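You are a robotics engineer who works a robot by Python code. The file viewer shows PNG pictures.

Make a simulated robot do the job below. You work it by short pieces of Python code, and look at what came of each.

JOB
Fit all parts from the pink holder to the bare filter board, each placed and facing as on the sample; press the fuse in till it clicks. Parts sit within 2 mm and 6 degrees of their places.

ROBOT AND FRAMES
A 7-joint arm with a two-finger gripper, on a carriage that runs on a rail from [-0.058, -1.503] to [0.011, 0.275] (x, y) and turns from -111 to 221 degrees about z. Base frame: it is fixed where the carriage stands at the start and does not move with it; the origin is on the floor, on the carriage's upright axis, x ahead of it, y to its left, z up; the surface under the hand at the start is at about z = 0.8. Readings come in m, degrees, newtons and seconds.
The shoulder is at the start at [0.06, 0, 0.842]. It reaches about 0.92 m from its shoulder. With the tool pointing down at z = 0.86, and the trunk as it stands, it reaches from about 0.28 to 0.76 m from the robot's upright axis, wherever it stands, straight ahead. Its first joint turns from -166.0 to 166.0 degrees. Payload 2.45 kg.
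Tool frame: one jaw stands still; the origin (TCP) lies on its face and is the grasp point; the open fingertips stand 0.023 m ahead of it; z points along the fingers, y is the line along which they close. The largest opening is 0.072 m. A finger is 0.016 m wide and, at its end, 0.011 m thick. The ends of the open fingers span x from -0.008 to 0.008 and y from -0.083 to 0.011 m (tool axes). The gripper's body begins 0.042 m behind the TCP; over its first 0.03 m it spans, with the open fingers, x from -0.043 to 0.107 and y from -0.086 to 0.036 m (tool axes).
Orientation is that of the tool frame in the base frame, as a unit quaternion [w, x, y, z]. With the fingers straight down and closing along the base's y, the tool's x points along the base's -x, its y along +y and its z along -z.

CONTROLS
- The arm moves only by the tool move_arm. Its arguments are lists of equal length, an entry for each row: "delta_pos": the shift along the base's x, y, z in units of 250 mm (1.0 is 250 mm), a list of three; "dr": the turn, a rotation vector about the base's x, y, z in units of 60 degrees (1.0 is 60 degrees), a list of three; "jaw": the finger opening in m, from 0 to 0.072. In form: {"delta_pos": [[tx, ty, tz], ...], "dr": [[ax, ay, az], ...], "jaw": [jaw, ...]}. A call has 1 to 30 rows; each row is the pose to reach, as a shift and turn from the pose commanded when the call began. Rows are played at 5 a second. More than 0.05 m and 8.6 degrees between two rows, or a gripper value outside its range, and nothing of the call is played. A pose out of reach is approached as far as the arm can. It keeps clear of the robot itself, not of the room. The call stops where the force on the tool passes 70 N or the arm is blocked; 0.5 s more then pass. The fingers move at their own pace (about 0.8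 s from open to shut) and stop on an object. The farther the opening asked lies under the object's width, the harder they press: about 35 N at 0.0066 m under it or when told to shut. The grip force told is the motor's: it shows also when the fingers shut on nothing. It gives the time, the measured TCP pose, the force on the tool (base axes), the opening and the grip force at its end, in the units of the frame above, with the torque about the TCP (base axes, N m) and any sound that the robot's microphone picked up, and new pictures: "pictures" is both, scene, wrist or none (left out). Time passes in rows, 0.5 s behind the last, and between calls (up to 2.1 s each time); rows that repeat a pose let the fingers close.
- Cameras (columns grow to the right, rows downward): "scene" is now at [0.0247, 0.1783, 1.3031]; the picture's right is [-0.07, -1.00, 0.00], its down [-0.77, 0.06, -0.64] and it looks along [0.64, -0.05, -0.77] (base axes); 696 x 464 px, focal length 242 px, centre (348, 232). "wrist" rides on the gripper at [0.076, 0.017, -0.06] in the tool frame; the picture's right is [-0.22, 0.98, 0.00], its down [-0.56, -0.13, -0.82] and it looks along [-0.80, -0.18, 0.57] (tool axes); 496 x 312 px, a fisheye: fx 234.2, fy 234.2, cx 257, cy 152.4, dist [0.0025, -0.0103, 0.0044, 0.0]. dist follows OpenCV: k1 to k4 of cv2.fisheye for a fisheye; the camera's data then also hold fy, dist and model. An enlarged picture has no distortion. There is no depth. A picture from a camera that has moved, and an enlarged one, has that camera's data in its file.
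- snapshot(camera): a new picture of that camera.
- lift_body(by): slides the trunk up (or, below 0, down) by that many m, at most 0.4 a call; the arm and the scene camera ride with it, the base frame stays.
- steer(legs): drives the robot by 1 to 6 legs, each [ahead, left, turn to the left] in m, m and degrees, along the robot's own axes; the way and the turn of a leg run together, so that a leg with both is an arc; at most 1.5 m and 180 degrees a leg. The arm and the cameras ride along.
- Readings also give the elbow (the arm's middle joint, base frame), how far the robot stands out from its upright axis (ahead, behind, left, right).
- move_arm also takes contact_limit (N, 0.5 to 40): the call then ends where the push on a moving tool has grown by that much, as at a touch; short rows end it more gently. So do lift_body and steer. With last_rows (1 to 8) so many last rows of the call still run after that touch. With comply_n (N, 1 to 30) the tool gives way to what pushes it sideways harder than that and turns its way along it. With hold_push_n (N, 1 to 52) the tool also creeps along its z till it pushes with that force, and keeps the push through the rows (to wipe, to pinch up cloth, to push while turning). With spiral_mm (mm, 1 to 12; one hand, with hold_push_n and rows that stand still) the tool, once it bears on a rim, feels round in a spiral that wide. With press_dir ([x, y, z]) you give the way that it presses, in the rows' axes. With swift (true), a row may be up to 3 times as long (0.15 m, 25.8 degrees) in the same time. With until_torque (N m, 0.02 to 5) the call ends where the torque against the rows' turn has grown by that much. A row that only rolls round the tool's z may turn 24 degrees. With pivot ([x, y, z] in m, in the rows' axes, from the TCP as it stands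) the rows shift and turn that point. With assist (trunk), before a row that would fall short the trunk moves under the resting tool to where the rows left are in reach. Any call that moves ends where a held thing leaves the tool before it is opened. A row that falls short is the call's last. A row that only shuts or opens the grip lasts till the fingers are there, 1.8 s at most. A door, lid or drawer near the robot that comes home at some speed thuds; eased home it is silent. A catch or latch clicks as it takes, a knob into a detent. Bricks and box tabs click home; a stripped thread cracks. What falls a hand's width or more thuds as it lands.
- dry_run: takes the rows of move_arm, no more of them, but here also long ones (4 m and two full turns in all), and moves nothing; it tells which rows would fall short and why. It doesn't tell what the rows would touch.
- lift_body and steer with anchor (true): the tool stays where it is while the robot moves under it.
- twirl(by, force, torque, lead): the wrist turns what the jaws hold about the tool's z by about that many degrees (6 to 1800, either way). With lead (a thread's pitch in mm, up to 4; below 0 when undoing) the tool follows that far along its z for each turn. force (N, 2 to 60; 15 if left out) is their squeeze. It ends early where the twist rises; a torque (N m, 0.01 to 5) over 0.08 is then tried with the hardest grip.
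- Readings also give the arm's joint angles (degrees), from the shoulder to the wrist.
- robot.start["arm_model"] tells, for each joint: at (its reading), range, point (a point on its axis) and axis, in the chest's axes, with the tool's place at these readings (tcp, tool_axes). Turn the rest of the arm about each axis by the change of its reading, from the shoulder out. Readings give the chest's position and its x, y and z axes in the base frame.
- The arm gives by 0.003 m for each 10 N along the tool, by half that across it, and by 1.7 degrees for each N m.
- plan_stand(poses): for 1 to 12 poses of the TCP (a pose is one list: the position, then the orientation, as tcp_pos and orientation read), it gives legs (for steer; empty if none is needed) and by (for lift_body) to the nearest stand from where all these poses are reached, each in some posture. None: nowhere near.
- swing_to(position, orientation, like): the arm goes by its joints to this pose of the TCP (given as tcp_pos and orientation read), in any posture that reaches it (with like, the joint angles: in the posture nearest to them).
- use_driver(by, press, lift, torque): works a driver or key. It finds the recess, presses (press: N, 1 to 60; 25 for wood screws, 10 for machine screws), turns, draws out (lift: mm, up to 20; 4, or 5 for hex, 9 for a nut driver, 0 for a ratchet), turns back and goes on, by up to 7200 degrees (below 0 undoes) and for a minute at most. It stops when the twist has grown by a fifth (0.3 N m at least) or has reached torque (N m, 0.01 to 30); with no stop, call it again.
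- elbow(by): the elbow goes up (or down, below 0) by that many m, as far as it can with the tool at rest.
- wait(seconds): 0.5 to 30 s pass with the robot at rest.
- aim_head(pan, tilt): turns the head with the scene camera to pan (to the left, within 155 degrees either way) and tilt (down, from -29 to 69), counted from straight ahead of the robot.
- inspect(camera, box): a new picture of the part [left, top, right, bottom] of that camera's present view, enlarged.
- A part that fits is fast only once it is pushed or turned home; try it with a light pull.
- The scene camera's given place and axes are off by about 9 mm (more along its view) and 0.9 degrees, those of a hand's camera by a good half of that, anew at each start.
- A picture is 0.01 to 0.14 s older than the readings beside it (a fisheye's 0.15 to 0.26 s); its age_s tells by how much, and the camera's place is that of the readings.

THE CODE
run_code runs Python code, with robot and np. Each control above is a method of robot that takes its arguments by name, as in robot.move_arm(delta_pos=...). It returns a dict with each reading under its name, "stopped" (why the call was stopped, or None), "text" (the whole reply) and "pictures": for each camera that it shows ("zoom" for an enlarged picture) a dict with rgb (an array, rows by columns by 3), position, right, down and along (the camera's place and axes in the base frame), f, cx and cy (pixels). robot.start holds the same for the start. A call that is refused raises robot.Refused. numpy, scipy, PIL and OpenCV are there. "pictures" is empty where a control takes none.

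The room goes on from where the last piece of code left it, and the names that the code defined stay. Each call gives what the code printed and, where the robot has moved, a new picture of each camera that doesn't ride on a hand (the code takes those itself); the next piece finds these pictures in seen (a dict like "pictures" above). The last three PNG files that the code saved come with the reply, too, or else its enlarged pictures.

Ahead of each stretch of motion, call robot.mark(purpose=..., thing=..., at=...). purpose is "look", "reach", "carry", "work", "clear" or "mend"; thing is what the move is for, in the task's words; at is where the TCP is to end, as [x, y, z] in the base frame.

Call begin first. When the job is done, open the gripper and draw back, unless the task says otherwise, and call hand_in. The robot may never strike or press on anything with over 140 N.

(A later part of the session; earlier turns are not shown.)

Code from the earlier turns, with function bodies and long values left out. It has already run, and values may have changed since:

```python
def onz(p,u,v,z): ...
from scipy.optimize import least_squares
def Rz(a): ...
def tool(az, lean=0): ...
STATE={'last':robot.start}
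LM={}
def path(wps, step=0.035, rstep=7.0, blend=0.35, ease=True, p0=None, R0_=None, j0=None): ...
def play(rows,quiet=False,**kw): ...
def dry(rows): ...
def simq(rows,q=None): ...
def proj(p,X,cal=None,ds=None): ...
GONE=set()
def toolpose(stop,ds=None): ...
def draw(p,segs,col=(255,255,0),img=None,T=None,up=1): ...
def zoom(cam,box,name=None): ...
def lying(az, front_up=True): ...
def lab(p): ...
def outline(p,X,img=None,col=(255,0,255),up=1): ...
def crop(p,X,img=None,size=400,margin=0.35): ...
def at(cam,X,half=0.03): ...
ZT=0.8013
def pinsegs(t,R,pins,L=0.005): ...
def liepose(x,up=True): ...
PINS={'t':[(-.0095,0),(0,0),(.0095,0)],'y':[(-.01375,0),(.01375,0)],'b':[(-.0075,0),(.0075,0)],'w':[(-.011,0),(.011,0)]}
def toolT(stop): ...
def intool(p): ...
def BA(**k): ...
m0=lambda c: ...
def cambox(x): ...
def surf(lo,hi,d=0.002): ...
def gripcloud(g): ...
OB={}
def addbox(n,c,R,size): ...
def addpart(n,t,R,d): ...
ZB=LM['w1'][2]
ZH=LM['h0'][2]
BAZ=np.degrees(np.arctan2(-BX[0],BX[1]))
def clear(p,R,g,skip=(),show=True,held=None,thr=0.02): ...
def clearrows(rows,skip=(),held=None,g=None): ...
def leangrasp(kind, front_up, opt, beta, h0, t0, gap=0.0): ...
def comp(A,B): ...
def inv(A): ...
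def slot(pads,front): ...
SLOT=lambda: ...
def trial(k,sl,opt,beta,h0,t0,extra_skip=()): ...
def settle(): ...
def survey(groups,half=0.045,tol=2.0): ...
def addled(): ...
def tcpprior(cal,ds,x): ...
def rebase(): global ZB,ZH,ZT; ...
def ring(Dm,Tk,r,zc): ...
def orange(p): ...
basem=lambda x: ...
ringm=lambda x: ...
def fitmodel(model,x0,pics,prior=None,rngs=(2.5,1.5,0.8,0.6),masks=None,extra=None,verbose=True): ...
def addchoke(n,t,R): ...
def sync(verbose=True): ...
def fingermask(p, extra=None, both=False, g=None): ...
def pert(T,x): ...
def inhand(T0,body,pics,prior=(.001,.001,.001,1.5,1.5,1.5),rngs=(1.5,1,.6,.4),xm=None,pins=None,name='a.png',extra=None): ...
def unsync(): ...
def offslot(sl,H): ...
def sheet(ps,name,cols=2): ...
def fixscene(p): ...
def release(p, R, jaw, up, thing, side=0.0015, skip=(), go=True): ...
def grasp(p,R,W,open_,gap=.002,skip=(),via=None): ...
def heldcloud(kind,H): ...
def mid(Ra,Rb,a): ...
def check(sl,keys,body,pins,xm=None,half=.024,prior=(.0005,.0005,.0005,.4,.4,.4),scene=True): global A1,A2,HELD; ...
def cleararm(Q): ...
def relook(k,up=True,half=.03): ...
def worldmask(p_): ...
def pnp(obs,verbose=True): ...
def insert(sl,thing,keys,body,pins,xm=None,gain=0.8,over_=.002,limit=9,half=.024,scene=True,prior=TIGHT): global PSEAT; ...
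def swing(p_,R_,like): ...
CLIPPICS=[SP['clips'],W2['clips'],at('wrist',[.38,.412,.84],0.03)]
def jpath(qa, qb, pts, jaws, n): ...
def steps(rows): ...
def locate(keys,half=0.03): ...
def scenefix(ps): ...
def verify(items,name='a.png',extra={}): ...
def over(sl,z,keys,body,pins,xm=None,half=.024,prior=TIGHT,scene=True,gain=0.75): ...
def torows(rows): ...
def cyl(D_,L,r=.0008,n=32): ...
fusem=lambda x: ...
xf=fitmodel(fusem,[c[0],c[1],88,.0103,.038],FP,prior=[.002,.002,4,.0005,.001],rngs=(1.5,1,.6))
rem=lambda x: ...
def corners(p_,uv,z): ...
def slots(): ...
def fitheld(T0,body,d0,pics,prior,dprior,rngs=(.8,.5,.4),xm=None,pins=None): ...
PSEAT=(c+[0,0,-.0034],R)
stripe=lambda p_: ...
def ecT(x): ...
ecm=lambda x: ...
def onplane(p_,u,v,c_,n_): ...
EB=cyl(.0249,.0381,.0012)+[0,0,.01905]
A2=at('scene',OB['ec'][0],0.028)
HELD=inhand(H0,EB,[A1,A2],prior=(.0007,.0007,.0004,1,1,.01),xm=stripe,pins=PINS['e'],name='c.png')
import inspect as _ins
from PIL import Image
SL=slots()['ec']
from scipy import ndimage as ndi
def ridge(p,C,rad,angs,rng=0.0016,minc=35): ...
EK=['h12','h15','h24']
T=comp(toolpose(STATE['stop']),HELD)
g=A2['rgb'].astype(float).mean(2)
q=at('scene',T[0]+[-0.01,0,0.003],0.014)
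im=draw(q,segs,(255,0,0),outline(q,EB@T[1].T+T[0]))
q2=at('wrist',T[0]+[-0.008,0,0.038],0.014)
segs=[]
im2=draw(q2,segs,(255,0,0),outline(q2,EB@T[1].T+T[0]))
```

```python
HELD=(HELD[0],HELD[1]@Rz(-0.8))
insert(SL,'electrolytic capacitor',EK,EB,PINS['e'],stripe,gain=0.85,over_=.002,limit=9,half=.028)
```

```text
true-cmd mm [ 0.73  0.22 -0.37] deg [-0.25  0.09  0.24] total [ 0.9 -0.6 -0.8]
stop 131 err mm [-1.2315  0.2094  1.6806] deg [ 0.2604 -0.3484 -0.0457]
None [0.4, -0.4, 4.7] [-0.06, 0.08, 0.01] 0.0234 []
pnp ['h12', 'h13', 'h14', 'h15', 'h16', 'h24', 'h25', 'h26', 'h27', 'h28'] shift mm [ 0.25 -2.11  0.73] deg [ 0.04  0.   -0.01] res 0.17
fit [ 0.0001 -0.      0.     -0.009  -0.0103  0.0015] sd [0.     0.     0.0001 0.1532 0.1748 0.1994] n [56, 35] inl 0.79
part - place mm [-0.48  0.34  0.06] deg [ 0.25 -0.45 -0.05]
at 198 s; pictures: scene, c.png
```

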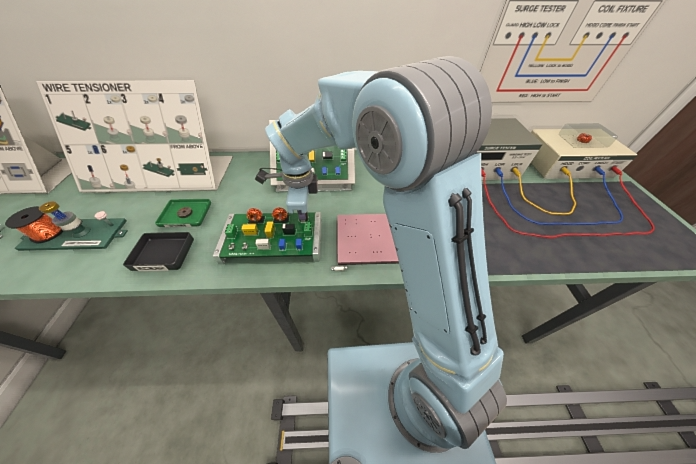

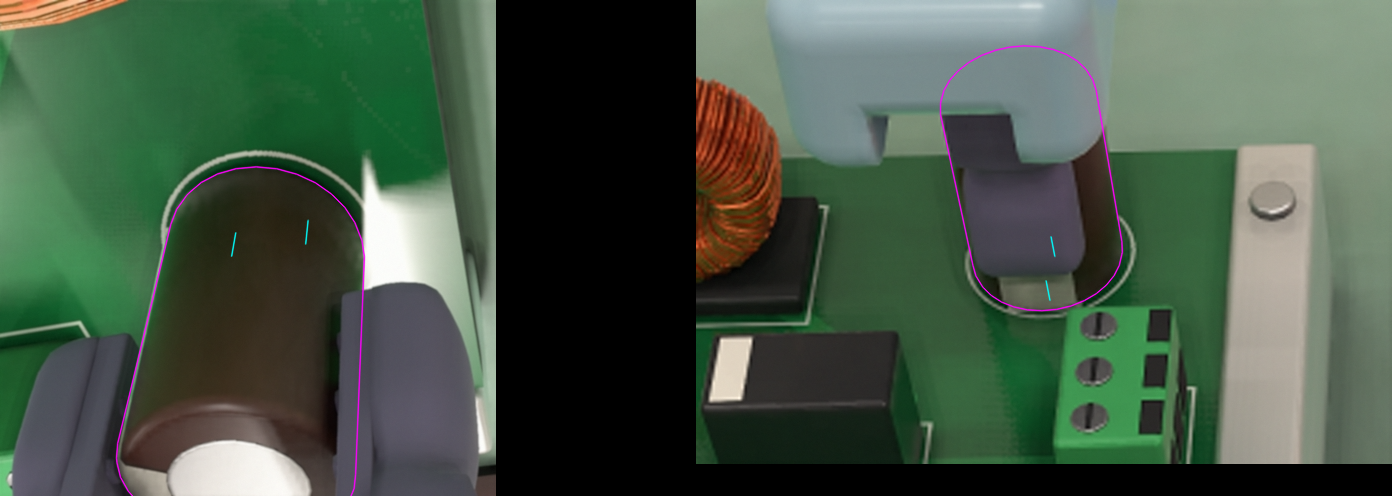

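```python
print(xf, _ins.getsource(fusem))
qf=at('scene',[0.3241,0.1753,0.805],0.03)
qc=at('scene',[0.3805,0.4127,ZB+.005],0.03)
print(len(CLIPPICS),[(p['cam'],np.round(p['position'],3)) for p in CLIPPICS])
sheet([outline(qf,fusem(xf)),qc['rgb']],'a.png',2)
sheet([p['rgb'] for p in CLIPPICS],'b.png',3)
print({k:OB[k] for k in ['clipL','clipR','fuse','holder','IN','wS','yA','railL']})
```

```text
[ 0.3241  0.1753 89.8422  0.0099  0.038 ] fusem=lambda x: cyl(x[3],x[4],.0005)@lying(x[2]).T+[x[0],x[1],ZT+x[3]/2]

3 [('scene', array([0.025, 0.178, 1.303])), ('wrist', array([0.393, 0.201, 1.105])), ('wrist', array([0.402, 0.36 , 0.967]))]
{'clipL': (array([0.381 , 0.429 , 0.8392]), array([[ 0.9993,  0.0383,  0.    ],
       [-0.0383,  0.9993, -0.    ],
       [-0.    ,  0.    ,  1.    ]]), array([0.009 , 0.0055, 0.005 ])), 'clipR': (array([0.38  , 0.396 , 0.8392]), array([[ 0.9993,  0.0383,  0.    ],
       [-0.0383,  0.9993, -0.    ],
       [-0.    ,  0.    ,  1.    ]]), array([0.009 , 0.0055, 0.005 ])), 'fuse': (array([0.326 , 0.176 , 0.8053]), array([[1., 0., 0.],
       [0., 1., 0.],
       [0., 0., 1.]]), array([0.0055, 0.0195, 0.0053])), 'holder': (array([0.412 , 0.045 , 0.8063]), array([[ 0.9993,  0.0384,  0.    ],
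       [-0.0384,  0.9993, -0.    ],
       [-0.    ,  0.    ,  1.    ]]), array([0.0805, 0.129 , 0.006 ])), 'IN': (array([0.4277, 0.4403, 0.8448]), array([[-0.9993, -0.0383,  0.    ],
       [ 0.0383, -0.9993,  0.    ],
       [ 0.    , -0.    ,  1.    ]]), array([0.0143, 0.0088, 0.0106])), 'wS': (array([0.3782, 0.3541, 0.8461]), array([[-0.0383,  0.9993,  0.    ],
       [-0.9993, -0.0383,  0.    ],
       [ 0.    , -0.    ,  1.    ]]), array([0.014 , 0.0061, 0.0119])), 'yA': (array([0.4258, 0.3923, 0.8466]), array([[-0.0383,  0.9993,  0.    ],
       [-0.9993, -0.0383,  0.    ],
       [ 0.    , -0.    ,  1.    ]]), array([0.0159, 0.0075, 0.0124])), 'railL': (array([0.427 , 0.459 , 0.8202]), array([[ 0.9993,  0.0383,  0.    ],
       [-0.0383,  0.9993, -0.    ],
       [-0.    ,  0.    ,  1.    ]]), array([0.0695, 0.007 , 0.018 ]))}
at 198 s; pictures: a.png, b.png
```

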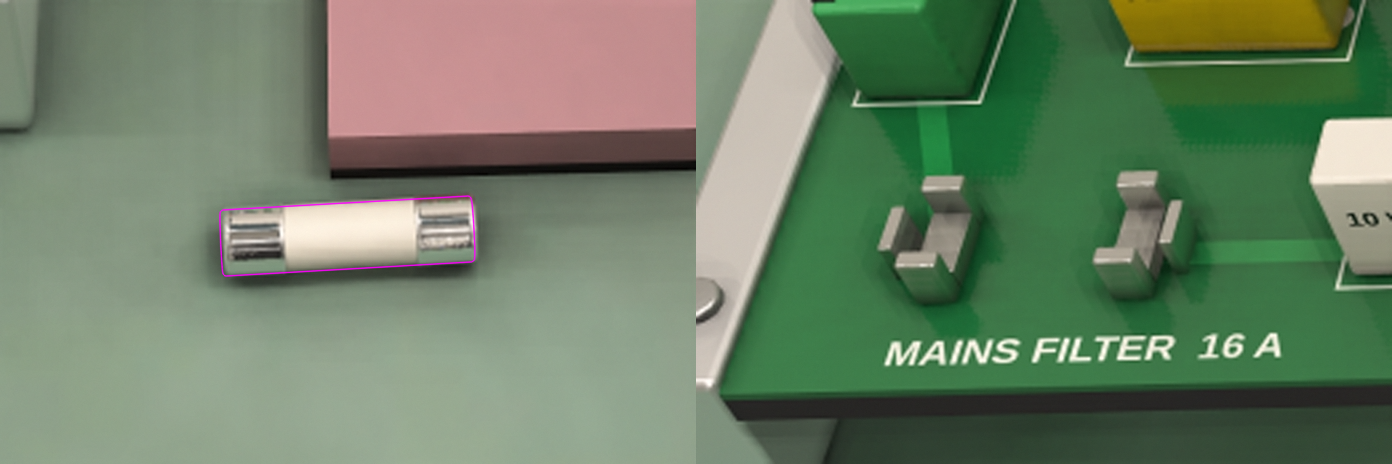

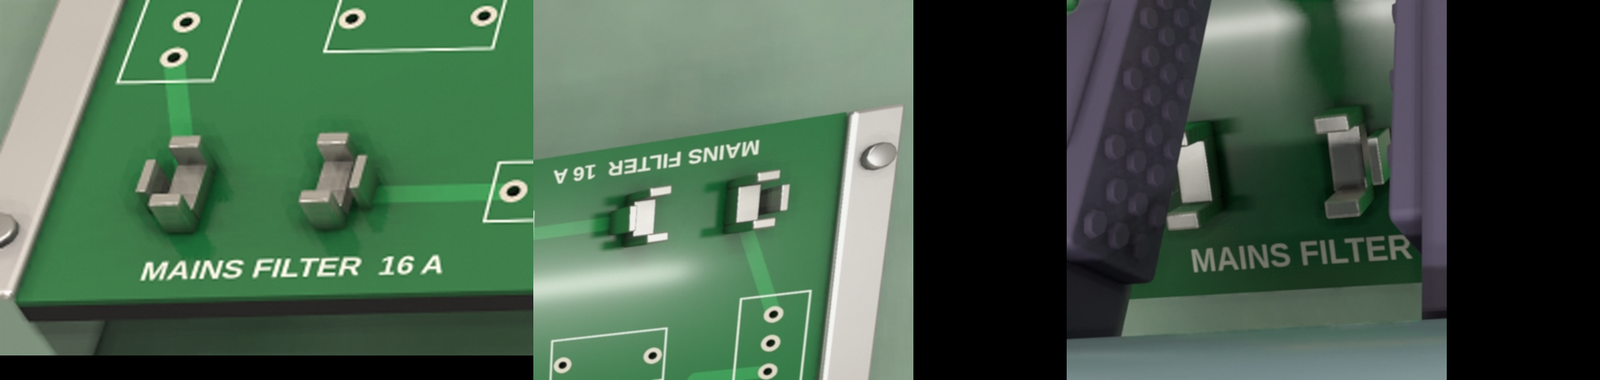

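```python
def clipsegs(c):
    cx,cy,a,t,wy,yo,hw,hf,ye,te,xe,he=c;S=[]
    def box(x0,x1,y0,y1,z0,z1,top_only=False):
        P=lambda x,y,z:np.array([cx,cy,ZB])+Rz(BAZ)@np.array([x,y,z])
        cs=[(x0,y0),(x1,y0),(x1,y1),(x0,y1)]
        for i in range(4):
            S.append((P(*cs[i],z1),P(*cs[(i+1)%4],z1)))
            if not top_only:S.append((P(*cs[i],z0),P(*cs[i],z1)))
    for s in(1,-1):
        for sx in(1,-1):box(sx*a,sx*(a+t),s*yo-wy/2,s*yo+wy/2,0,hw,True)
        box(-a,a,s*yo-wy/2,s*yo+wy/2,0,hf,True)
        box(-xe,xe,s*ye,s*(ye+te),0,he,True)
    return S
CL=[0.3805,0.4127,.0059,.0024,.006,.0145,.009,.003,.0198,.0016,.004,.009]
pics=CLIPPICS+[qc]
ims=[]
for p in pics:
    uv=proj(p,np.array([[0.3805+a,0.4127+b,ZB+c] for a in(-.012,.012) for b in(-.024,.024) for c in(0,.011)]));lo=np.clip(uv.min(0),0,None).astype(int);hi=uv.max(0).astype(int)
    print(p['cam'],lo,hi,p['rgb'].shape)
```

```text
scene [148 142] [529 329] (464, 696, 3)
wrist [ 82 195] [355 345] (496, 496, 3)
wrist [68 98] [465 339] (496, 496, 3)
scene [153 141] [538 330] (464, 696, 3)
at 198 s; pictures: none, as the robot has not moved
```

```python
def showclips(c,pics,name='a.png',size=760):
    ims=[]
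    for p in pics:
        X=np.array([[c[0]+a,c[1]+b,ZB+d] for a in(-.01,.01) for b in(-.022,.022) for d in(0,.010)])
        q=crop(p,X,size=size,margin=.02);ims.append(draw(q,clipsegs(c),(255,0,0)))
    sheet(ims,name,2)
showclips(CL,pics)
```

```text
at 198 s; pictures: a.png
```

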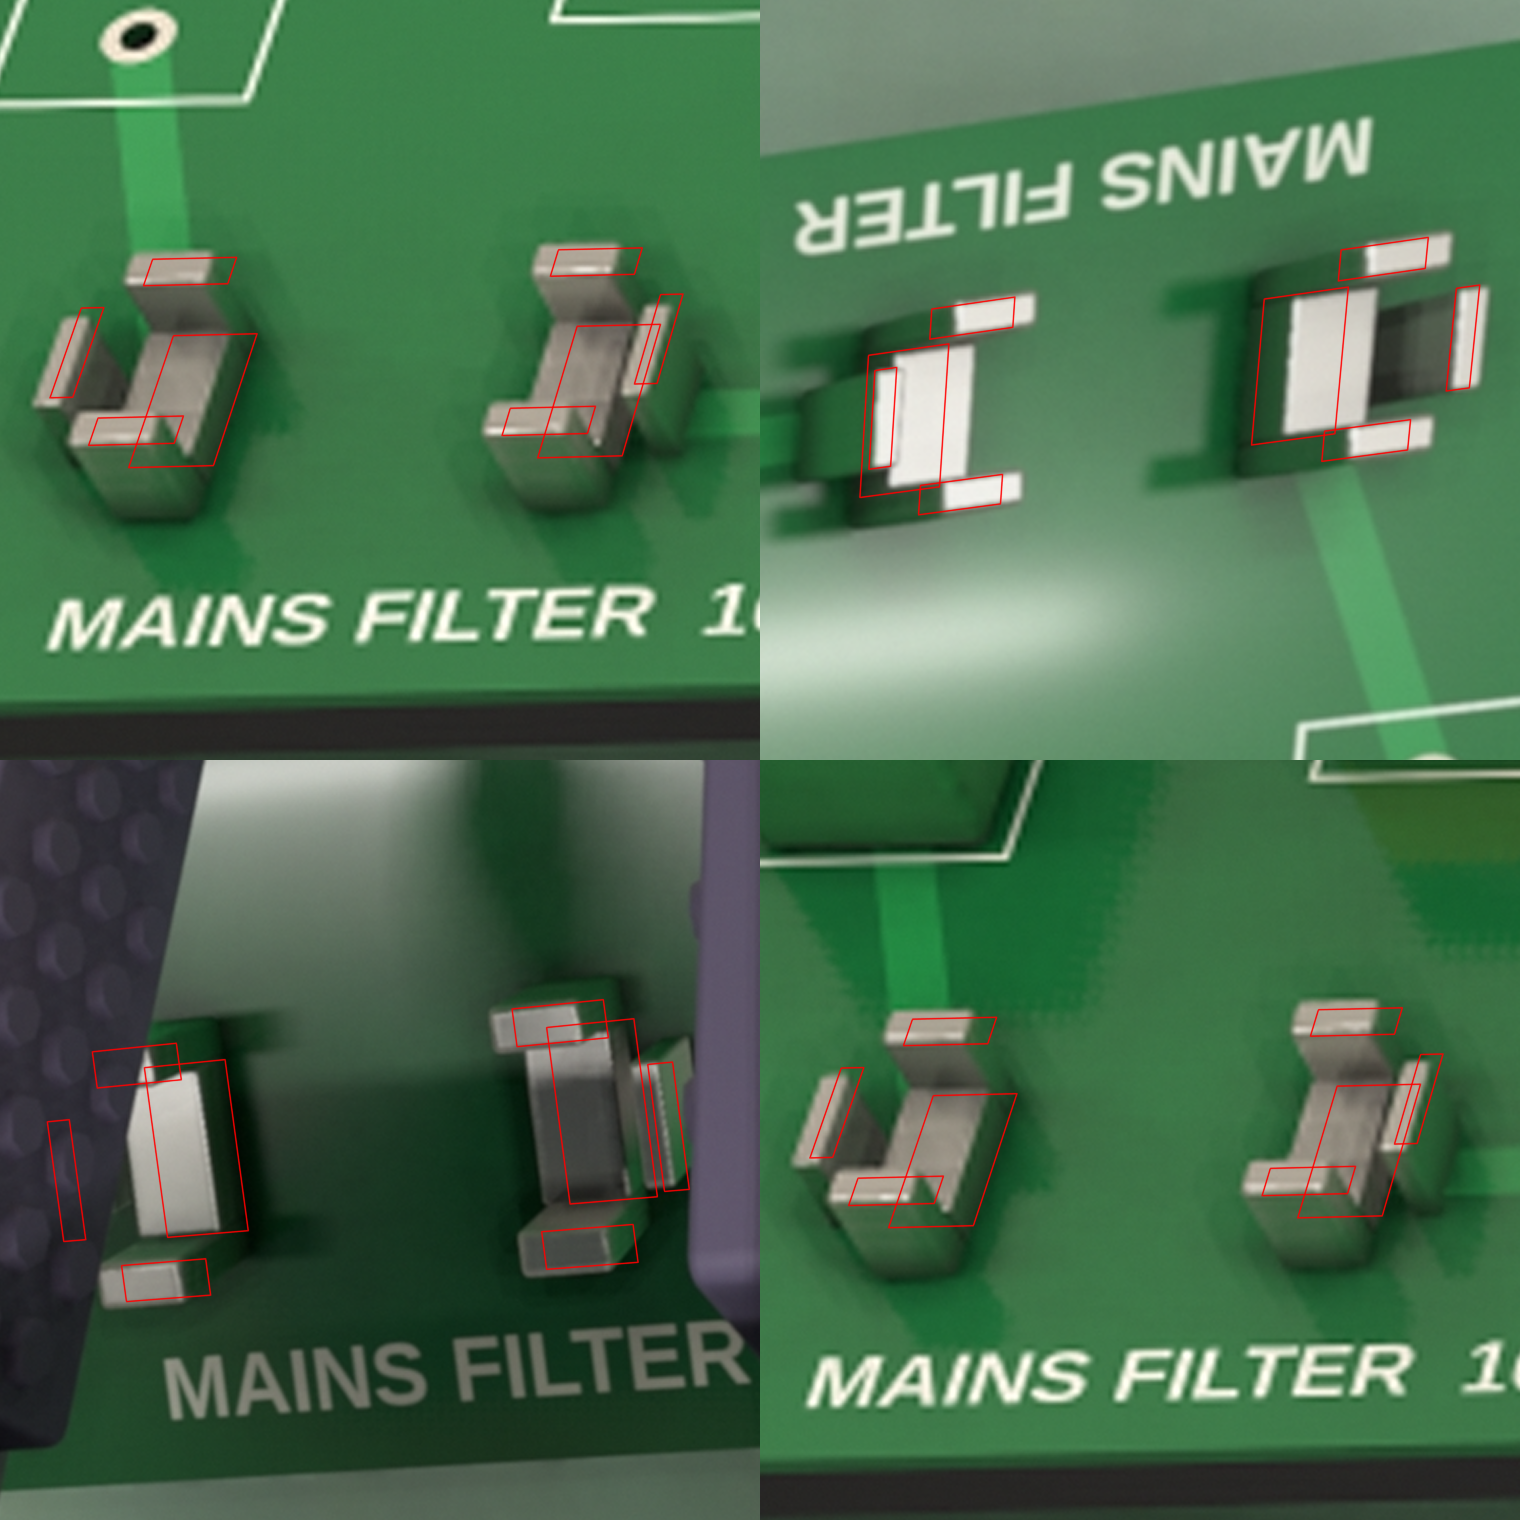

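```python
X_=np.array([[CL[0]+a,CL[1]+b,ZB+d] for a in(-.01,.01) for b in(-.022,.022) for d in(0,.010)])
QC=[crop(p,X_,size=760,margin=.02) for p in pics]
def cpt(c,kind,s,ix,iy,sx=1):
    cx,cy,a,t,wy,yo,hw,hf,ye,te,xe,he=c[:12]
    if kind=='w':x=sx*(a+t/2)+ix*t/2;y=s*yo+iy*wy/2;z=hw
    if kind=='f':x=ix*a;y=s*yo+iy*wy/2;z=hf
    if kind=='e':x=ix*xe;y=s*(ye+te/2)+iy*te/2;z=he
    return np.array([cx,cy,ZB])+Rz(BAZ)@np.array([x,y,z])
O=[]
def quad(v,kind,s,sx,pts,order):
    for p_,(ix,iy) in zip(pts,order):
        if p_ is not None:O.append((v,kind,s,ix,iy,sx,p_))
up=[(1,1),(1,-1),(-1,-1),(-1,1)];dn=[(-1,-1),(-1,1),(1,1),(1,-1)]
quad(0,'w',1,1,[(136,252),(214,252),(208,284),(126,286)],up);quad(0,'w',1,-1,[(80,412),(160,410),(152,443),(70,445)],up)
quad(0,'w',-1,1,[(541,244),(620,243),(616,275),(533,277)],up);quad(0,'w',-1,-1,[(493,403),(573,401),(568,434),(484,436)],up)
quad(0,'e',1,1,[(67,317),(89,316),(58,405),(35,406)],up);quad(0,'e',-1,1,[(650,305),(672,305),(645,392),(622,393)],up)
quad(0,'f',1,1,[(158,332),(232,332),None,None],up)
quad(1,'w',1,-1,[(608,247),(691,234),(690,264),(605,277)],dn);quad(1,'w',1,1,[(592,430),(673,418),(671,446),(589,456)],dn)
quad(1,'f',1,1,[(538,298),(617,289),(606,423),(524,434)],dn);quad(1,'e',1,1,[(702,289),(728,286),(716,387),(690,391)],dn)
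quad(1,'w',-1,-1,[(197,305),(275,294),(274,323),(195,334)],dn);quad(1,'w',-1,1,[(185,483),(262,473),(260,499),(183,510)],dn)
quad(1,'f',-1,1,[(136,354),(214,345),(206,476),(129,487)],dn);quad(1,'e',-1,1,[(114,371),(138,368),(132,467),(108,470)],dn)
quad(2,'w',-1,1,[(491,250),(578,243),(583,284),(496,293)],up);quad(2,'w',-1,-1,[(519,476),(608,470),(613,512),(525,517)],up)
quad(2,'w',1,-1,[(99,507),(181,502),(186,543),(104,548)],up);quad(2,'f',1,1,[None,(197,313),(220,469),(140,475)],up)
def res(c):return np.concatenate([proj(QC[v],cpt(c,k,s,ix,iy,sx))-p_ for v,k,s,ix,iy,sx,p_ in O])
s=least_squares(res,CL,x_scale=1e-3,loss='soft_l1',f_scale=3);CL=s.x;print(dict(zip('cx cy a t wy yo hw hf ye te xe he'.split(),(CL*1000).round(2))),np.abs(s.fun).mean())
showclips(CL,pics)
print(Rz(-BAZ)@(np.r_[CL[:2],ZB]-(LM['w1']+LM['w2'])/2)*1000, Rz(-BAZ)@(np.r_[CL[:2],ZB]-LM['in2'])*1000)
```

```text
{'cx': np.float64(380.52), 'cy': np.float64(413.99), 'a': np.float64(5.68), 't': np.float64(2.73), 'wy': np.float64(5.7), 'yo': np.float64(14.51), 'hw': np.float64(9.48), 'hf': np.float64(4.0), 'ye': np.float64(19.97), 'te': np.float64(1.68), 'xe': np.float64(3.98), 'he': np.float64(7.83)} 1.7323632207924033
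[ 0.0509 59.9587  0.    ] [-46.1429 -28.0793   0.    ]
at 198 s; pictures: a.png
```

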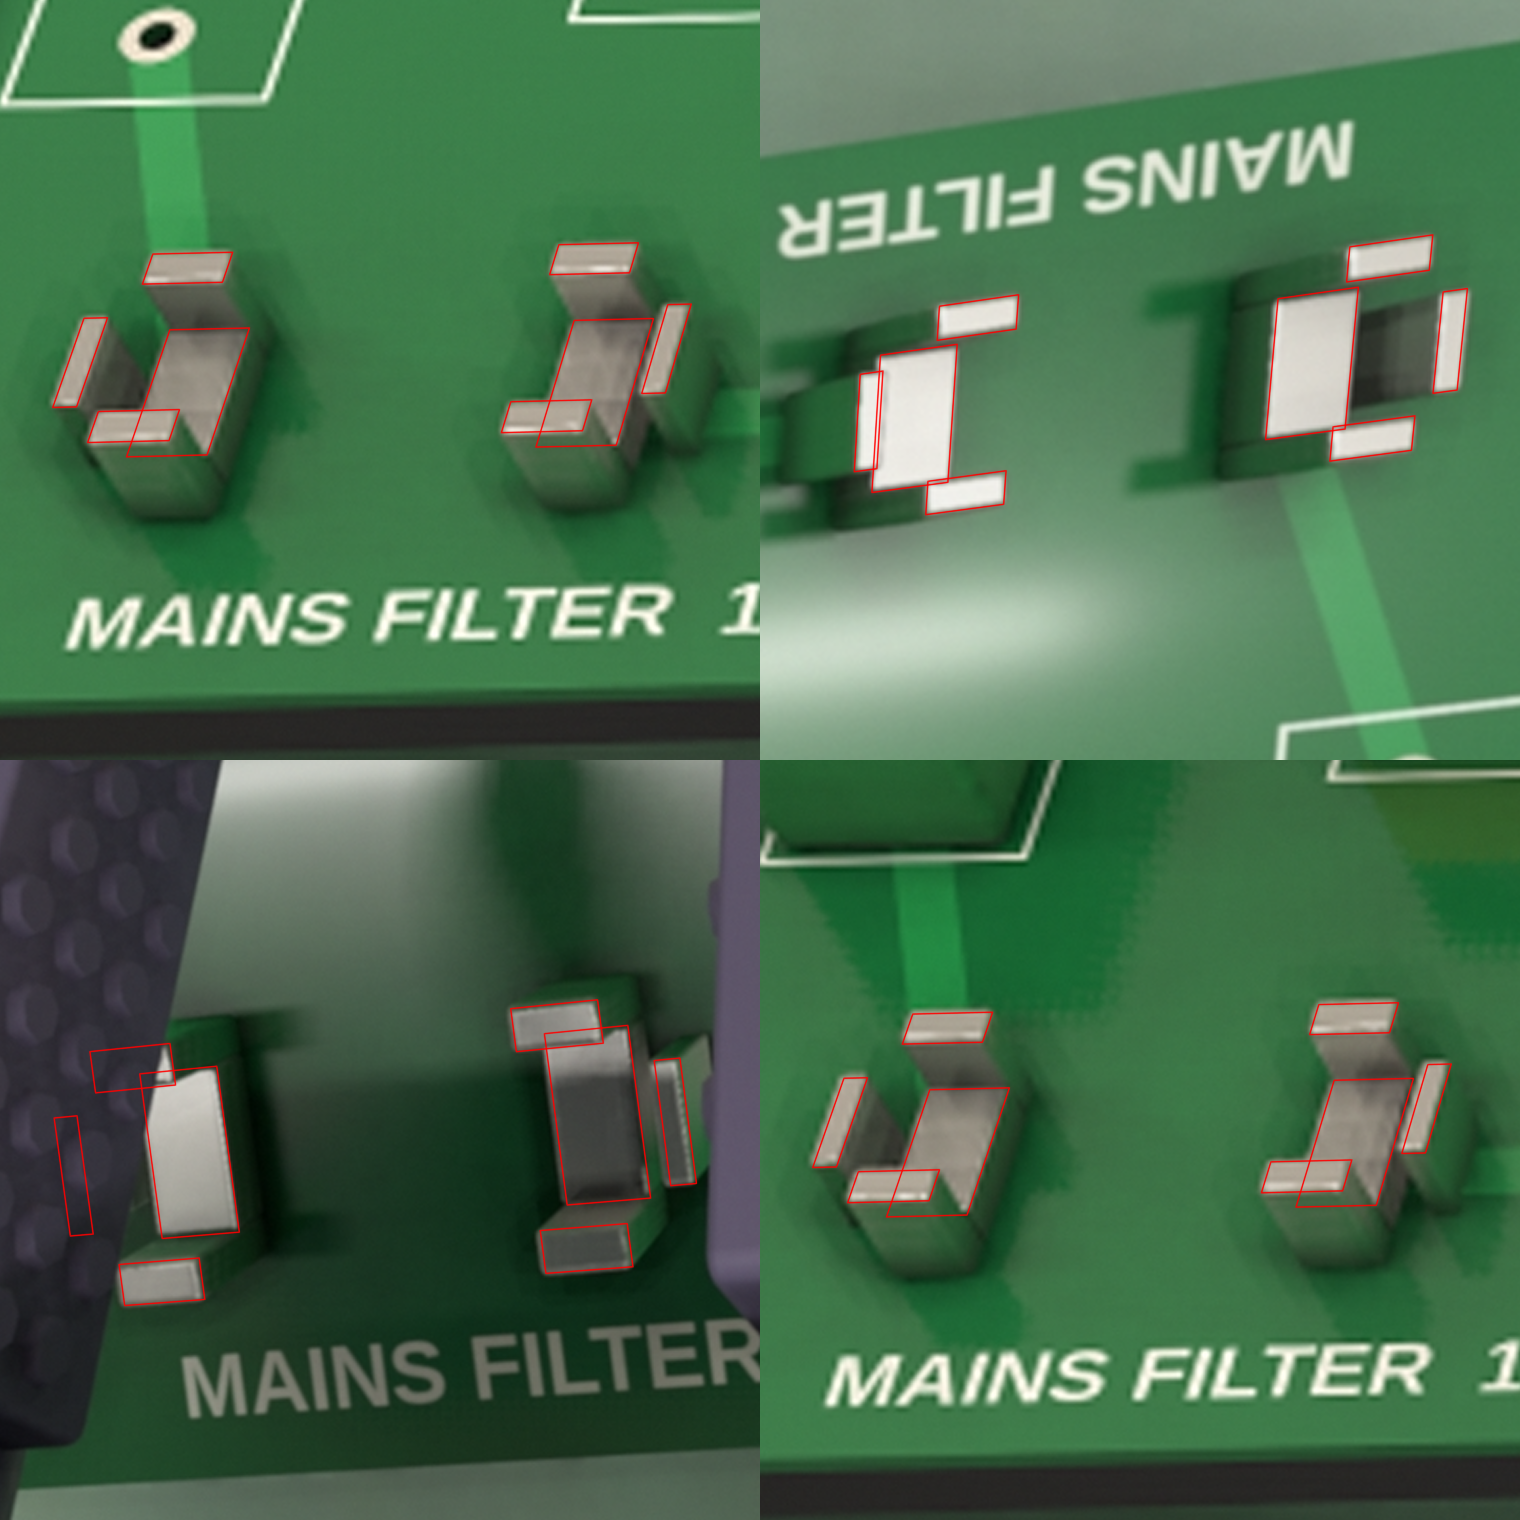

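```python
FC=(LM['w1']+LM['w2'])/2+Rz(BAZ)@np.array([0,.060,0]);FC[2]=ZB+.00915
OB.pop('clipL');OB.pop('clipR')
Rb=Rz(BAZ)
for s_,n in((1,'L'),(-1,'R')):
    for sx in(1,-1):OB['wall%s%d'%(n,sx)]=(np.r_[FC[:2],ZB]+Rb@np.array([sx*.00705,s_*.0145,.00475]),Rb,np.array([.0014,.003,.00475]))
    OB['stop'+n]=(np.r_[FC[:2],ZB]+Rb@np.array([0,s_*.0208,.004]),Rb,np.array([.004,.0009,.004]))
    OB['floor'+n]=(np.r_[FC[:2],ZB]+Rb@np.array([0,s_*.0145,.002]),Rb,np.array([.0057,.003,.002]))
# holder corner and fuse once more from the scene camera
FB=cyl(.0103,.038,.0005)
fm=lambda x:cyl(.0103,.038,.0005)@lying(x[2]).T+[x[0],x[1],ZT+.00515]
xF=fitmodel(fm,xf[:3],[qf],prior=[.001,.001,2],rngs=(1,.6,.4))
print('holder corner',onz(qf,330,137,ZH),onz(qf,475,132,ZH),onz(qf,329,20,ZH), 'OB corner',OB['holder'][0]+OB['holder'][1]@(OB['holder'][2]*[-1,1,1]))
OB['fuse']=(np.array([xF[0],xF[1],ZT+.00515]),Rz(xF[2]-90),np.array([.00515,.019,.00515]))
RF=tool(xF[2],0);print(RF.round(3))
def fusegrasp(xF,u=.0125,deep=.0027):
    R=tool(xF[2],0);return np.array([xF[0],xF[1],ZT+.00515-deep+.023])+R[:,0]*u+R[:,1]*.00515,R
pF,RF=fusegrasp(xF);print(pF)
clear(pF+RF[:,1]*.0015,RF,.017,())
for k,v in gripcloud(.017).items():print(k,v.min(0).round(4),v.max(0).round(4))
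```

```text
fit [ 0.3242  0.1753 89.7777] sd [0.     0.001  0.1932] n [74] inl 0.57
holder corner [0.3374 0.1772 0.8122] [0.3367 0.1551 0.8122] [0.3588 0.1763 0.8122] OB corner [0.3365 0.177  0.8123]
[[ 0.004  1.     0.   ]
 [ 1.    -0.004  0.   ]
 [ 0.     0.    -1.   ]]
[0.3294 0.1878 0.8256]
  fix/fuse 1.5; fix/table 2.3; mov/table 2.3; fix/holder 2.8; mov/fuse 6.2
fix [-0.008  0.    -0.045] [0.008 0.016 0.023]
mov [-0.008 -0.034 -0.045] [ 0.008 -0.018  0.023]
body [-0.043 -0.078 -0.087] [ 0.024  0.028 -0.042]
cam [ 0.035  0.001 -0.095] [ 0.1093  0.037  -0.0545]
wrist [-0.0598 -0.0599 -0.21  ] [ 0.06   0.06  -0.075]
at 198 s; pictures: none, as the robot has not moved
```

```python
p,R=PSEAT
p=p+[0,0,0.0]
rr=release(p,R,.029,[p+R[:,1]*.0018+[0,0,.027]],'electrolytic capacitor',side=.0018,go=False)
for r_ in rr:print(r_[0].round(4),r_[2])
Tcap=comp(toolpose(STATE['stop']),HELD)
OB['ecS']=(Tcap[0]+[0,0,.019],Rb,np.array([.0125,.0125,.019]))
top=rr[-1][0]
rows2=path([(top+[-.05,-.028,.012],mid(R,RF,.4),.024),(pF+RF[:,1]*.002+[0.01,0.003,.05],RF,.02),(pF+RF[:,1]*.002+[0,0.0005,.016],RF,.018,.02)],p0=top,R0_=R,j0=.029)
sv=dict(STATE);STATE['cmd_p'],STATE['cmd_R'],STATE['jaw']=top,R,.029
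clearrows(rows2);STATE.update(sv)
print(len(rows2));print(np.round(simq(rr+rows2)[::2],0))
```

```text
path: mov/OUT 3.6@0; mov/relayS 14.7@0; fix/board 19.3@0; mov/board 19.9@0
[0.4789 0.2609 0.8761] 0.014000000000000002
[0.4789 0.2609 0.8761] 0.029
[0.4807 0.2609 0.8793] 0.029
[0.4807 0.2609 0.9031] 0.029
  path: fix/holder 7.1@7; fix/fuse 8.4@7; fix/ecS 9.5@0; mov/fuse 10.6@7; mov/ecS 14.1@0; fix/table 18.3@7; mov/table 18.3@7
8
[[-29.  24.   3.  98. -19.  68. 105.   0.]
 [-29.  24.   3.  98. -19.  69. 104.   0.]
 [-29.  20.   3.  99. -20.  72. 103.   0.]
 [-29.  12.   3. 111. -19.  67. 105.   0.]
 [-30.   6.   4. 124. -16.  59. 109.   0.]
 [-31.   6.   4. 131. -14.  50. 112.   0.]]
at 198 s; pictures: none, as the robot has not moved
```

```python
q_=p+R[:,1]*.0018
rr=[(p,R,STATE['jaw']),(p,R,.029),(q_+[0,0,.003],R,.029),(q_+[0,0,.014],R,.029),(q_+[0,0,.027],R,.029)]
robot.mark(purpose='clear',thing='electrolytic capacitor',at=rr[-1][0].round(4).tolist())
r=play(rr,quiet=True);print(r['stopped'],r['contact_force'],r['grip_width'])
assert r['stopped'] is None and r['grip_width']>.027
GONE|={'ec1','ec2'}
unsync();top=STATE['cmd_p'].copy()
rows2=path([(top+[-.05,-.028,.012],mid(R,RF,.4),.024),(pF+RF[:,1]*.002+[0.01,0.003,.05],RF,.02),(pF+RF[:,1]*.002+[0,0.0005,.016],RF,.018,.02)])
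robot.mark(purpose='reach',thing='fuse',at=pF.round(4).tolist())
r=play(rows2,quiet=True);print(r['stopped'],r['contact_force'],r['grip_width']);settle()
w=robot.snapshot(camera='wrist')
Image.fromarray(w['pictures']['wrist']['rgb']).resize((992,624)).save('w.png')
```

```text
stop 132 err mm [-1.1308  0.5486  1.0096] deg [ 0.2586 -0.5104 -0.0468]
None [-0.6, -0.6, -0.4] 0.0293
stop 133 err mm [ 0.3795 -0.1117 -0.6098] deg [-0.243   0.0815  0.0602]
None [-0.3, 0.6, 0.7] 0.019
at 203 s; pictures: scene, w.png
```

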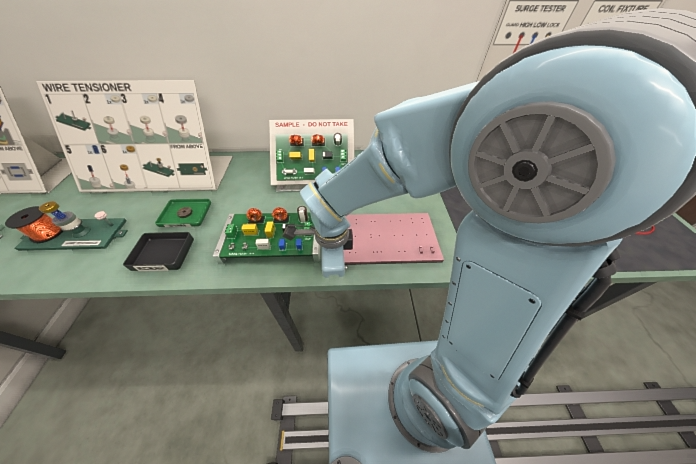

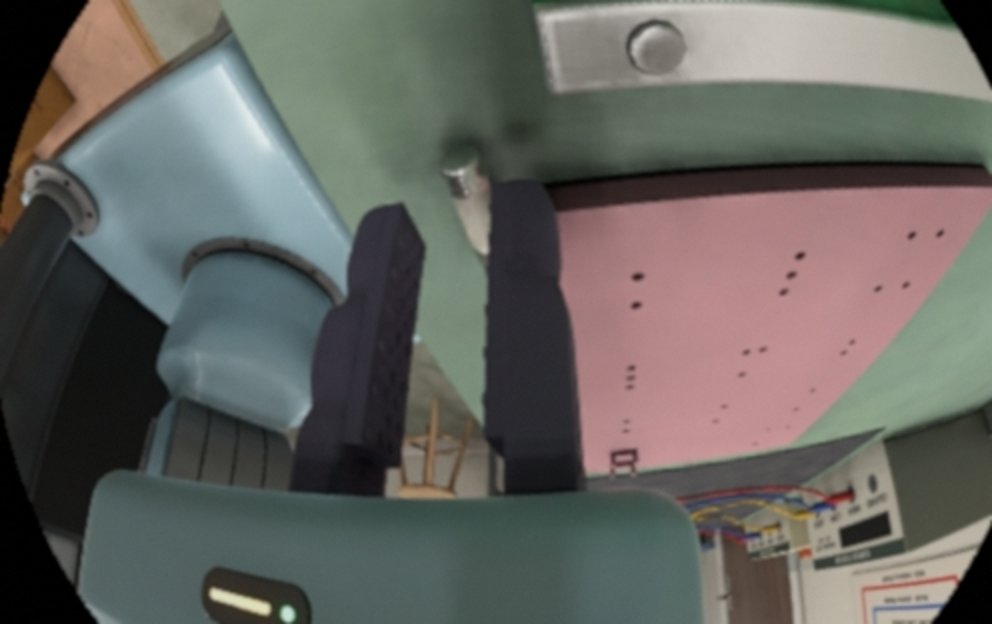

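```python
FK=['h22','h13','h1','h25']
ps=locate(FK,0.025)
qw=at('wrist',[xF[0],xF[1]+.008,ZT+.005],0.018)
qs=at('scene',[xF[0],xF[1],ZT+.005],0.03)
print('tool',toolpose(STATE['stop'])[0],'target',pF)
hb=OB['holder'];cn=hb[0]+hb[1]@(hb[2]*[-1,1,1]);cn=np.array([.3374,.1772,ZH])
segs=[(cn,cn+Rb@[.05,0,0]),(cn,cn+Rb@[0,-.05,0]),(cn,cn-[0,0,.012])]
sheet([draw(q,segs,(0,255,255),outline(q,fm(xF))) for q in [crop(qw,fm(xF),size=800,margin=.1),crop(qf,fm(xF),size=800,margin=.1)]],'a.png',2)
Image.fromarray(qs['rgb']).save('b.png')
```

```text
pnp ['h0', 'h1', 'h12', 'h13', 'h14', 'h15', 'h16', 'h2', 'h22', 'h23', 'h24', 'h25', 'h26', 'h27', 'h28', 'h3', 'h4', 'h5'] shift mm [ 0.12 -1.44 -0.82] deg [-0.05  0.08  0.  ] res 0.27
tool [0.3321 0.1869 0.8409] target [0.3294 0.1878 0.8256]
at 203 s; pictures: a.png, b.png
```

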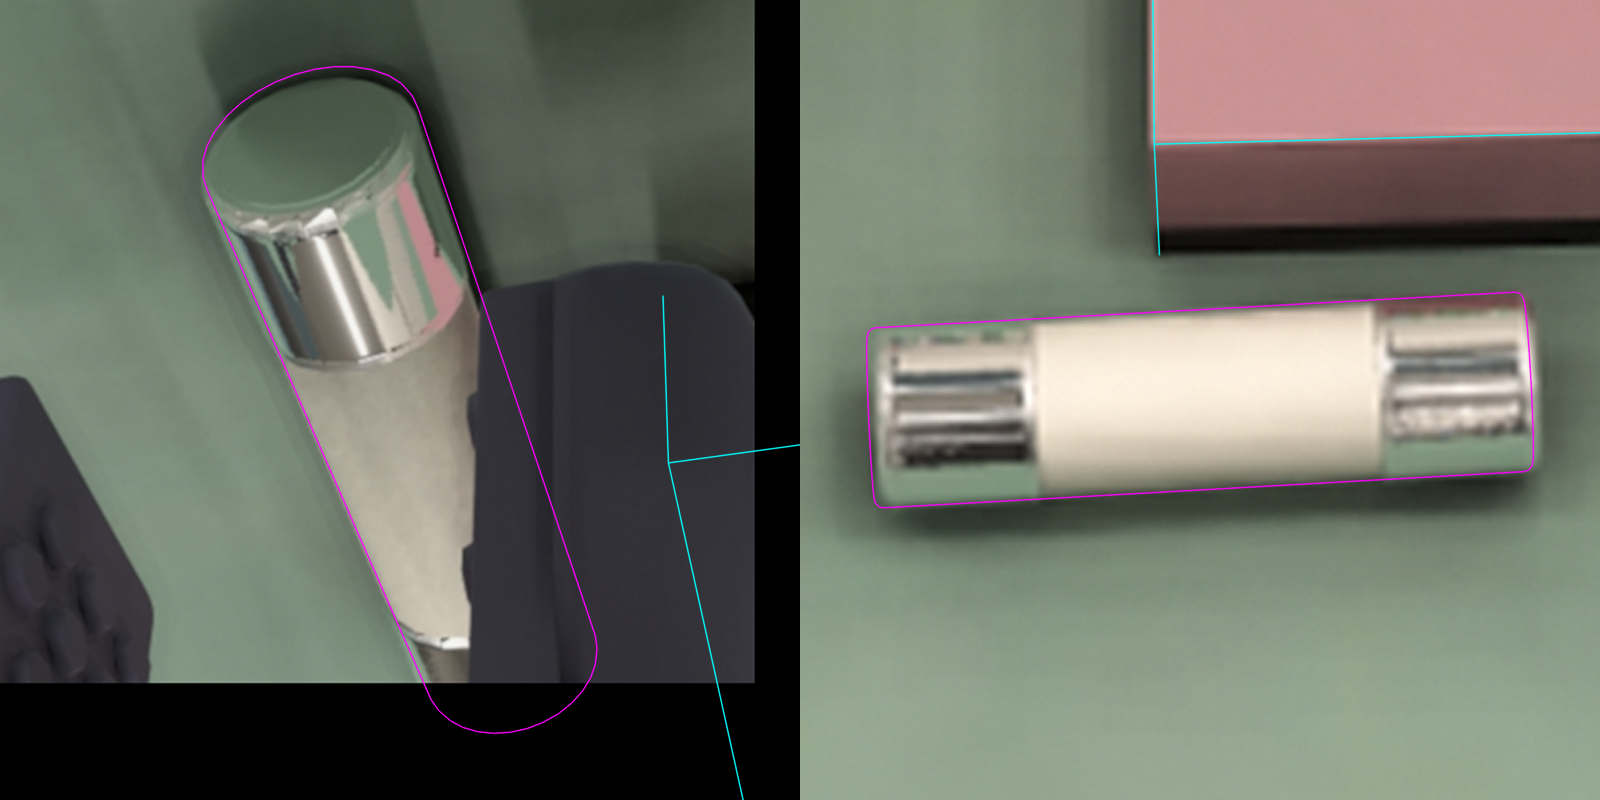

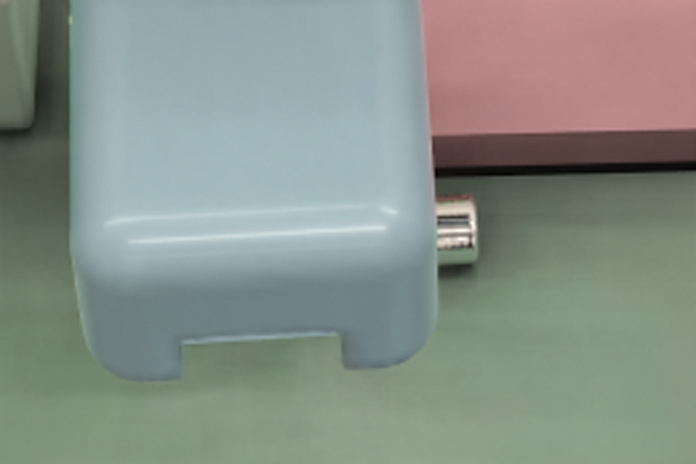

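```python
xF[1]-=.0005
OB['fuse']=(np.array([xF[0],xF[1],ZT+.00515]),Rz(xF[2]-90),np.array([.00515,.019,.00515]))
pF,RF=fusegrasp(xF,u=.0128,deep=.0028);print(pF)
sync()
y_=RF[:,1]
rows=[(pF+y_*.0020+[0,0,.0105],RF,.018),(pF+y_*.0016+[0,0,.004],RF,.018),(pF+y_*.0012+[0,0,.0005],RF,.018),(pF+y_*.0005,RF,.016),(pF+y_*.0005,RF,0.0)]
clearrows(rows[:-1])
robot.mark(purpose='reach',thing='fuse',at=pF.round(4).tolist())
r=play(rows,quiet=True,contact_limit=8);print(r['stopped']);r=settle();print(r['stopped'],r['mean force'],r['grip_width'],r['grasp_force'])
zoom('wrist',[200,100,300,200]);locate(FK,.025)
tt=toolpose(STATE['stop']);print(tt[0],'target',pF)
qw=at('wrist',[xF[0],xF[1]+.008,ZT+.005],0.022)
sheet([outline(q,fm(xF)) for q in [crop(qw,fm(xF),size=800,margin=.1)]],'a.png',2)
```

```text
[0.3294 0.1876 0.8255]
true-cmd mm [ 0.63 -1.45 -0.68] deg [-0.16  0.13 -0.03] total [ 0.8 -2.2 -1.1]
  path: fix/fuse 0.5@3; fix/table 2.2@3; mov/table 2.2@3; fix/holder 2.6@1; mov/fuse 6.2@3
stop 135 err mm [-1.6217  0.9825  1.6902] deg [ 0.0805 -0.2431  0.1413]
None
None [0.15, 0.17, 0.31] 0.0089 34.7
pnp ['h0', 'h1', 'h12', 'h13', 'h14', 'h15', 'h16', 'h17', 'h2', 'h22', 'h23', 'h24', 'h25', 'h26', 'h27', 'h28', 'h3', 'h4', 'h5', 'h6'] shift mm [-0.31 -1.7   0.55] deg [ 0.02  0.07 -0.04] res 0.25
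[0.3299 0.1887 0.8256] target [0.3294 0.1876 0.8255]
at 205 s; pictures: scene, a.png
```

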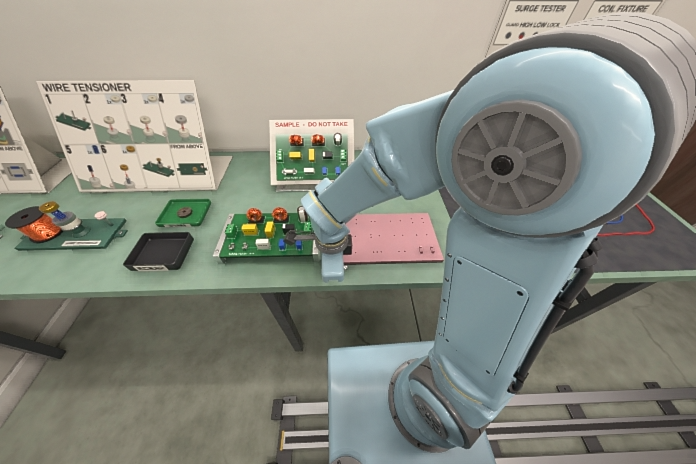

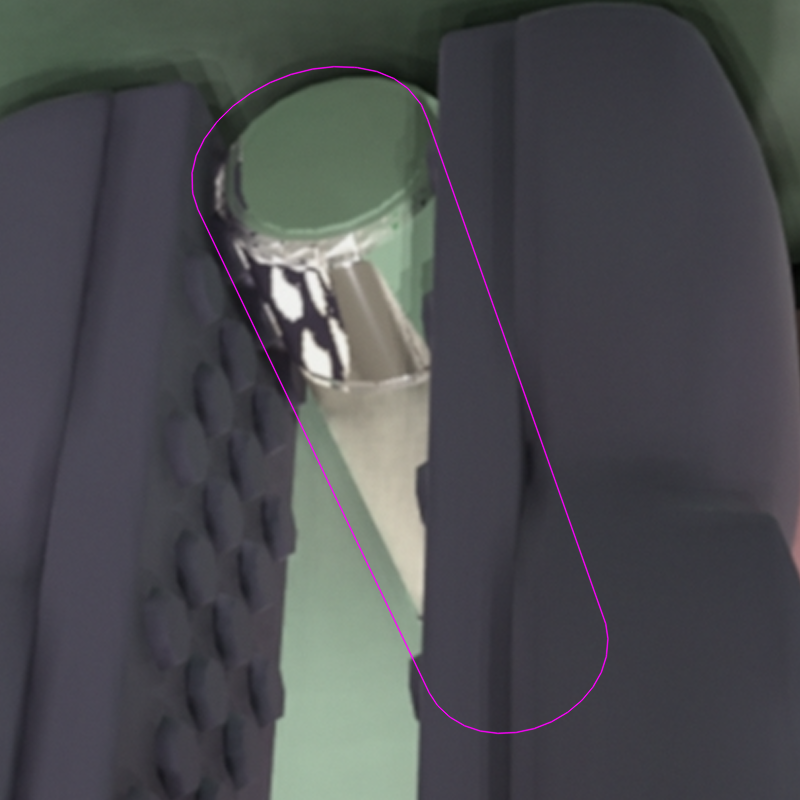

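```python
FBY=FB@np.array([[1,0,0],[0,0,1],[0,-1,0.]]).T   # axis along local y
Tf=(np.array([tt[0][0]-.0044,xF[1],ZT+.00515]),Rz(np.degrees(np.arctan2(tt[1][1,0],tt[1][0,0]))-90))
HELD=comp(inv(tt),Tf);print(HELD[0]*1000,HELD[1].round(3))
qs=at('scene',Tf[0],0.03)
m_=lambda H:FBY@H[1].T+H[0]
ring=lambda H,u,r=.00515:[(H[0]+H[1]@[r*np.cos(a),u,r*np.sin(a)],H[0]+H[1]@[r*np.cos(a+.2),u,r*np.sin(a+.2)]) for a in np.arange(0,np.pi,.2)]
def showf(H,pics,name='a.png',clips=False,size=800):
    T=comp(toolpose(STATE['stop']),H);ims=[]
    for q in pics:
        q=crop(q,np.r_[m_(T),np.array([s[0] for s in clipsegs(CL)])] if clips else m_(T),size=size,margin=.08)
        im=draw(q,ring(T,.019,.0046)+ring(T,.010)+ring(T,-.010),(0,255,255),outline(q,m_(T)))
        if clips:im=draw(q,clipsegs(CL),(255,0,0),im)
        ims.append(im)
    sheet(ims,name,2)
showf(HELD,[qw,qs])
SF=(FC,Rb)
unsync()
pS,RS=comp(SF,inv(HELD));print(pS,RS.round(3))
p0,R0c=STATE['cmd_p'].copy(),STATE['cmd_R'].copy()
OBF=OB.pop('fuse')
hc=FBY@HELD[1].T+HELD[0]
rows=path([(p0+[-.003,0.001,.02],R0c,None,.015),(p0+[-.002,.02,.068],mid(R0c,RS,.1),None,.03),(np.array([.35,.34,.905]),mid(R0c,RS,.7),None,.04),(pS+[-.003,-.004,.035],RS,None,.035),(pS+[0,0,.011],RS,None,.015)])
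print(len(rows));clearrows(rows,held=hc,g=.009);clearrows(rows[4:],held=hc,g=.009);Q=simq(rows);print(np.round(Q[::2],0));dry(rows)
```

```text
[-13.896   -4.4181  20.2974] [[ 0.     1.     0.002]
 [ 1.    -0.     0.004]
 [ 0.004  0.002 -1.   ]]
[0.3853 0.4277 0.8637] [[ 0.038  0.999  0.004]
 [ 0.999 -0.038  0.002]
 [ 0.002  0.004 -1.   ]]
12
  path: fix/holder 4.3@0; held/table 4.3@0; held/holder 6.4@0; mov/table 6.7@0; fix/table 6.8@0; held/wallL-1 7.0@11; held/wallR-1 7.0@11; held/wallL1 7.0@11; held/wallR1 7.0@11; held/stopR 7.1@11
  path: fix/railR 4.6@0; fix/board 6.8@0; held/wallL-1 7.0@7; held/wallR-1 7.0@7; held/wallL1 7.0@7; held/wallR1 7.0@7; held/stopR 7.1@7; held/stopL 7.1@7; mov/wallL-1 7.9@7; fix/wallL1 8.0@7
[[-32.   7.   4. 133. -13.  46. 114.   0.]
 [-33.   4.   5. 128. -15.  56. 113.   0.]
 [-37.   8.   8. 118. -18.  63. 119.   0.]
 [-41.  16.  10. 106. -22.  68. 125.   0.]
 [-45.  24.  10.  93. -25.  74. 128.   0.]
 [-46.  29.  10.  89. -26.  73. 129.   0.]]
12 rows: every row is in reach
at 205 s; pictures: scene, a.png
```

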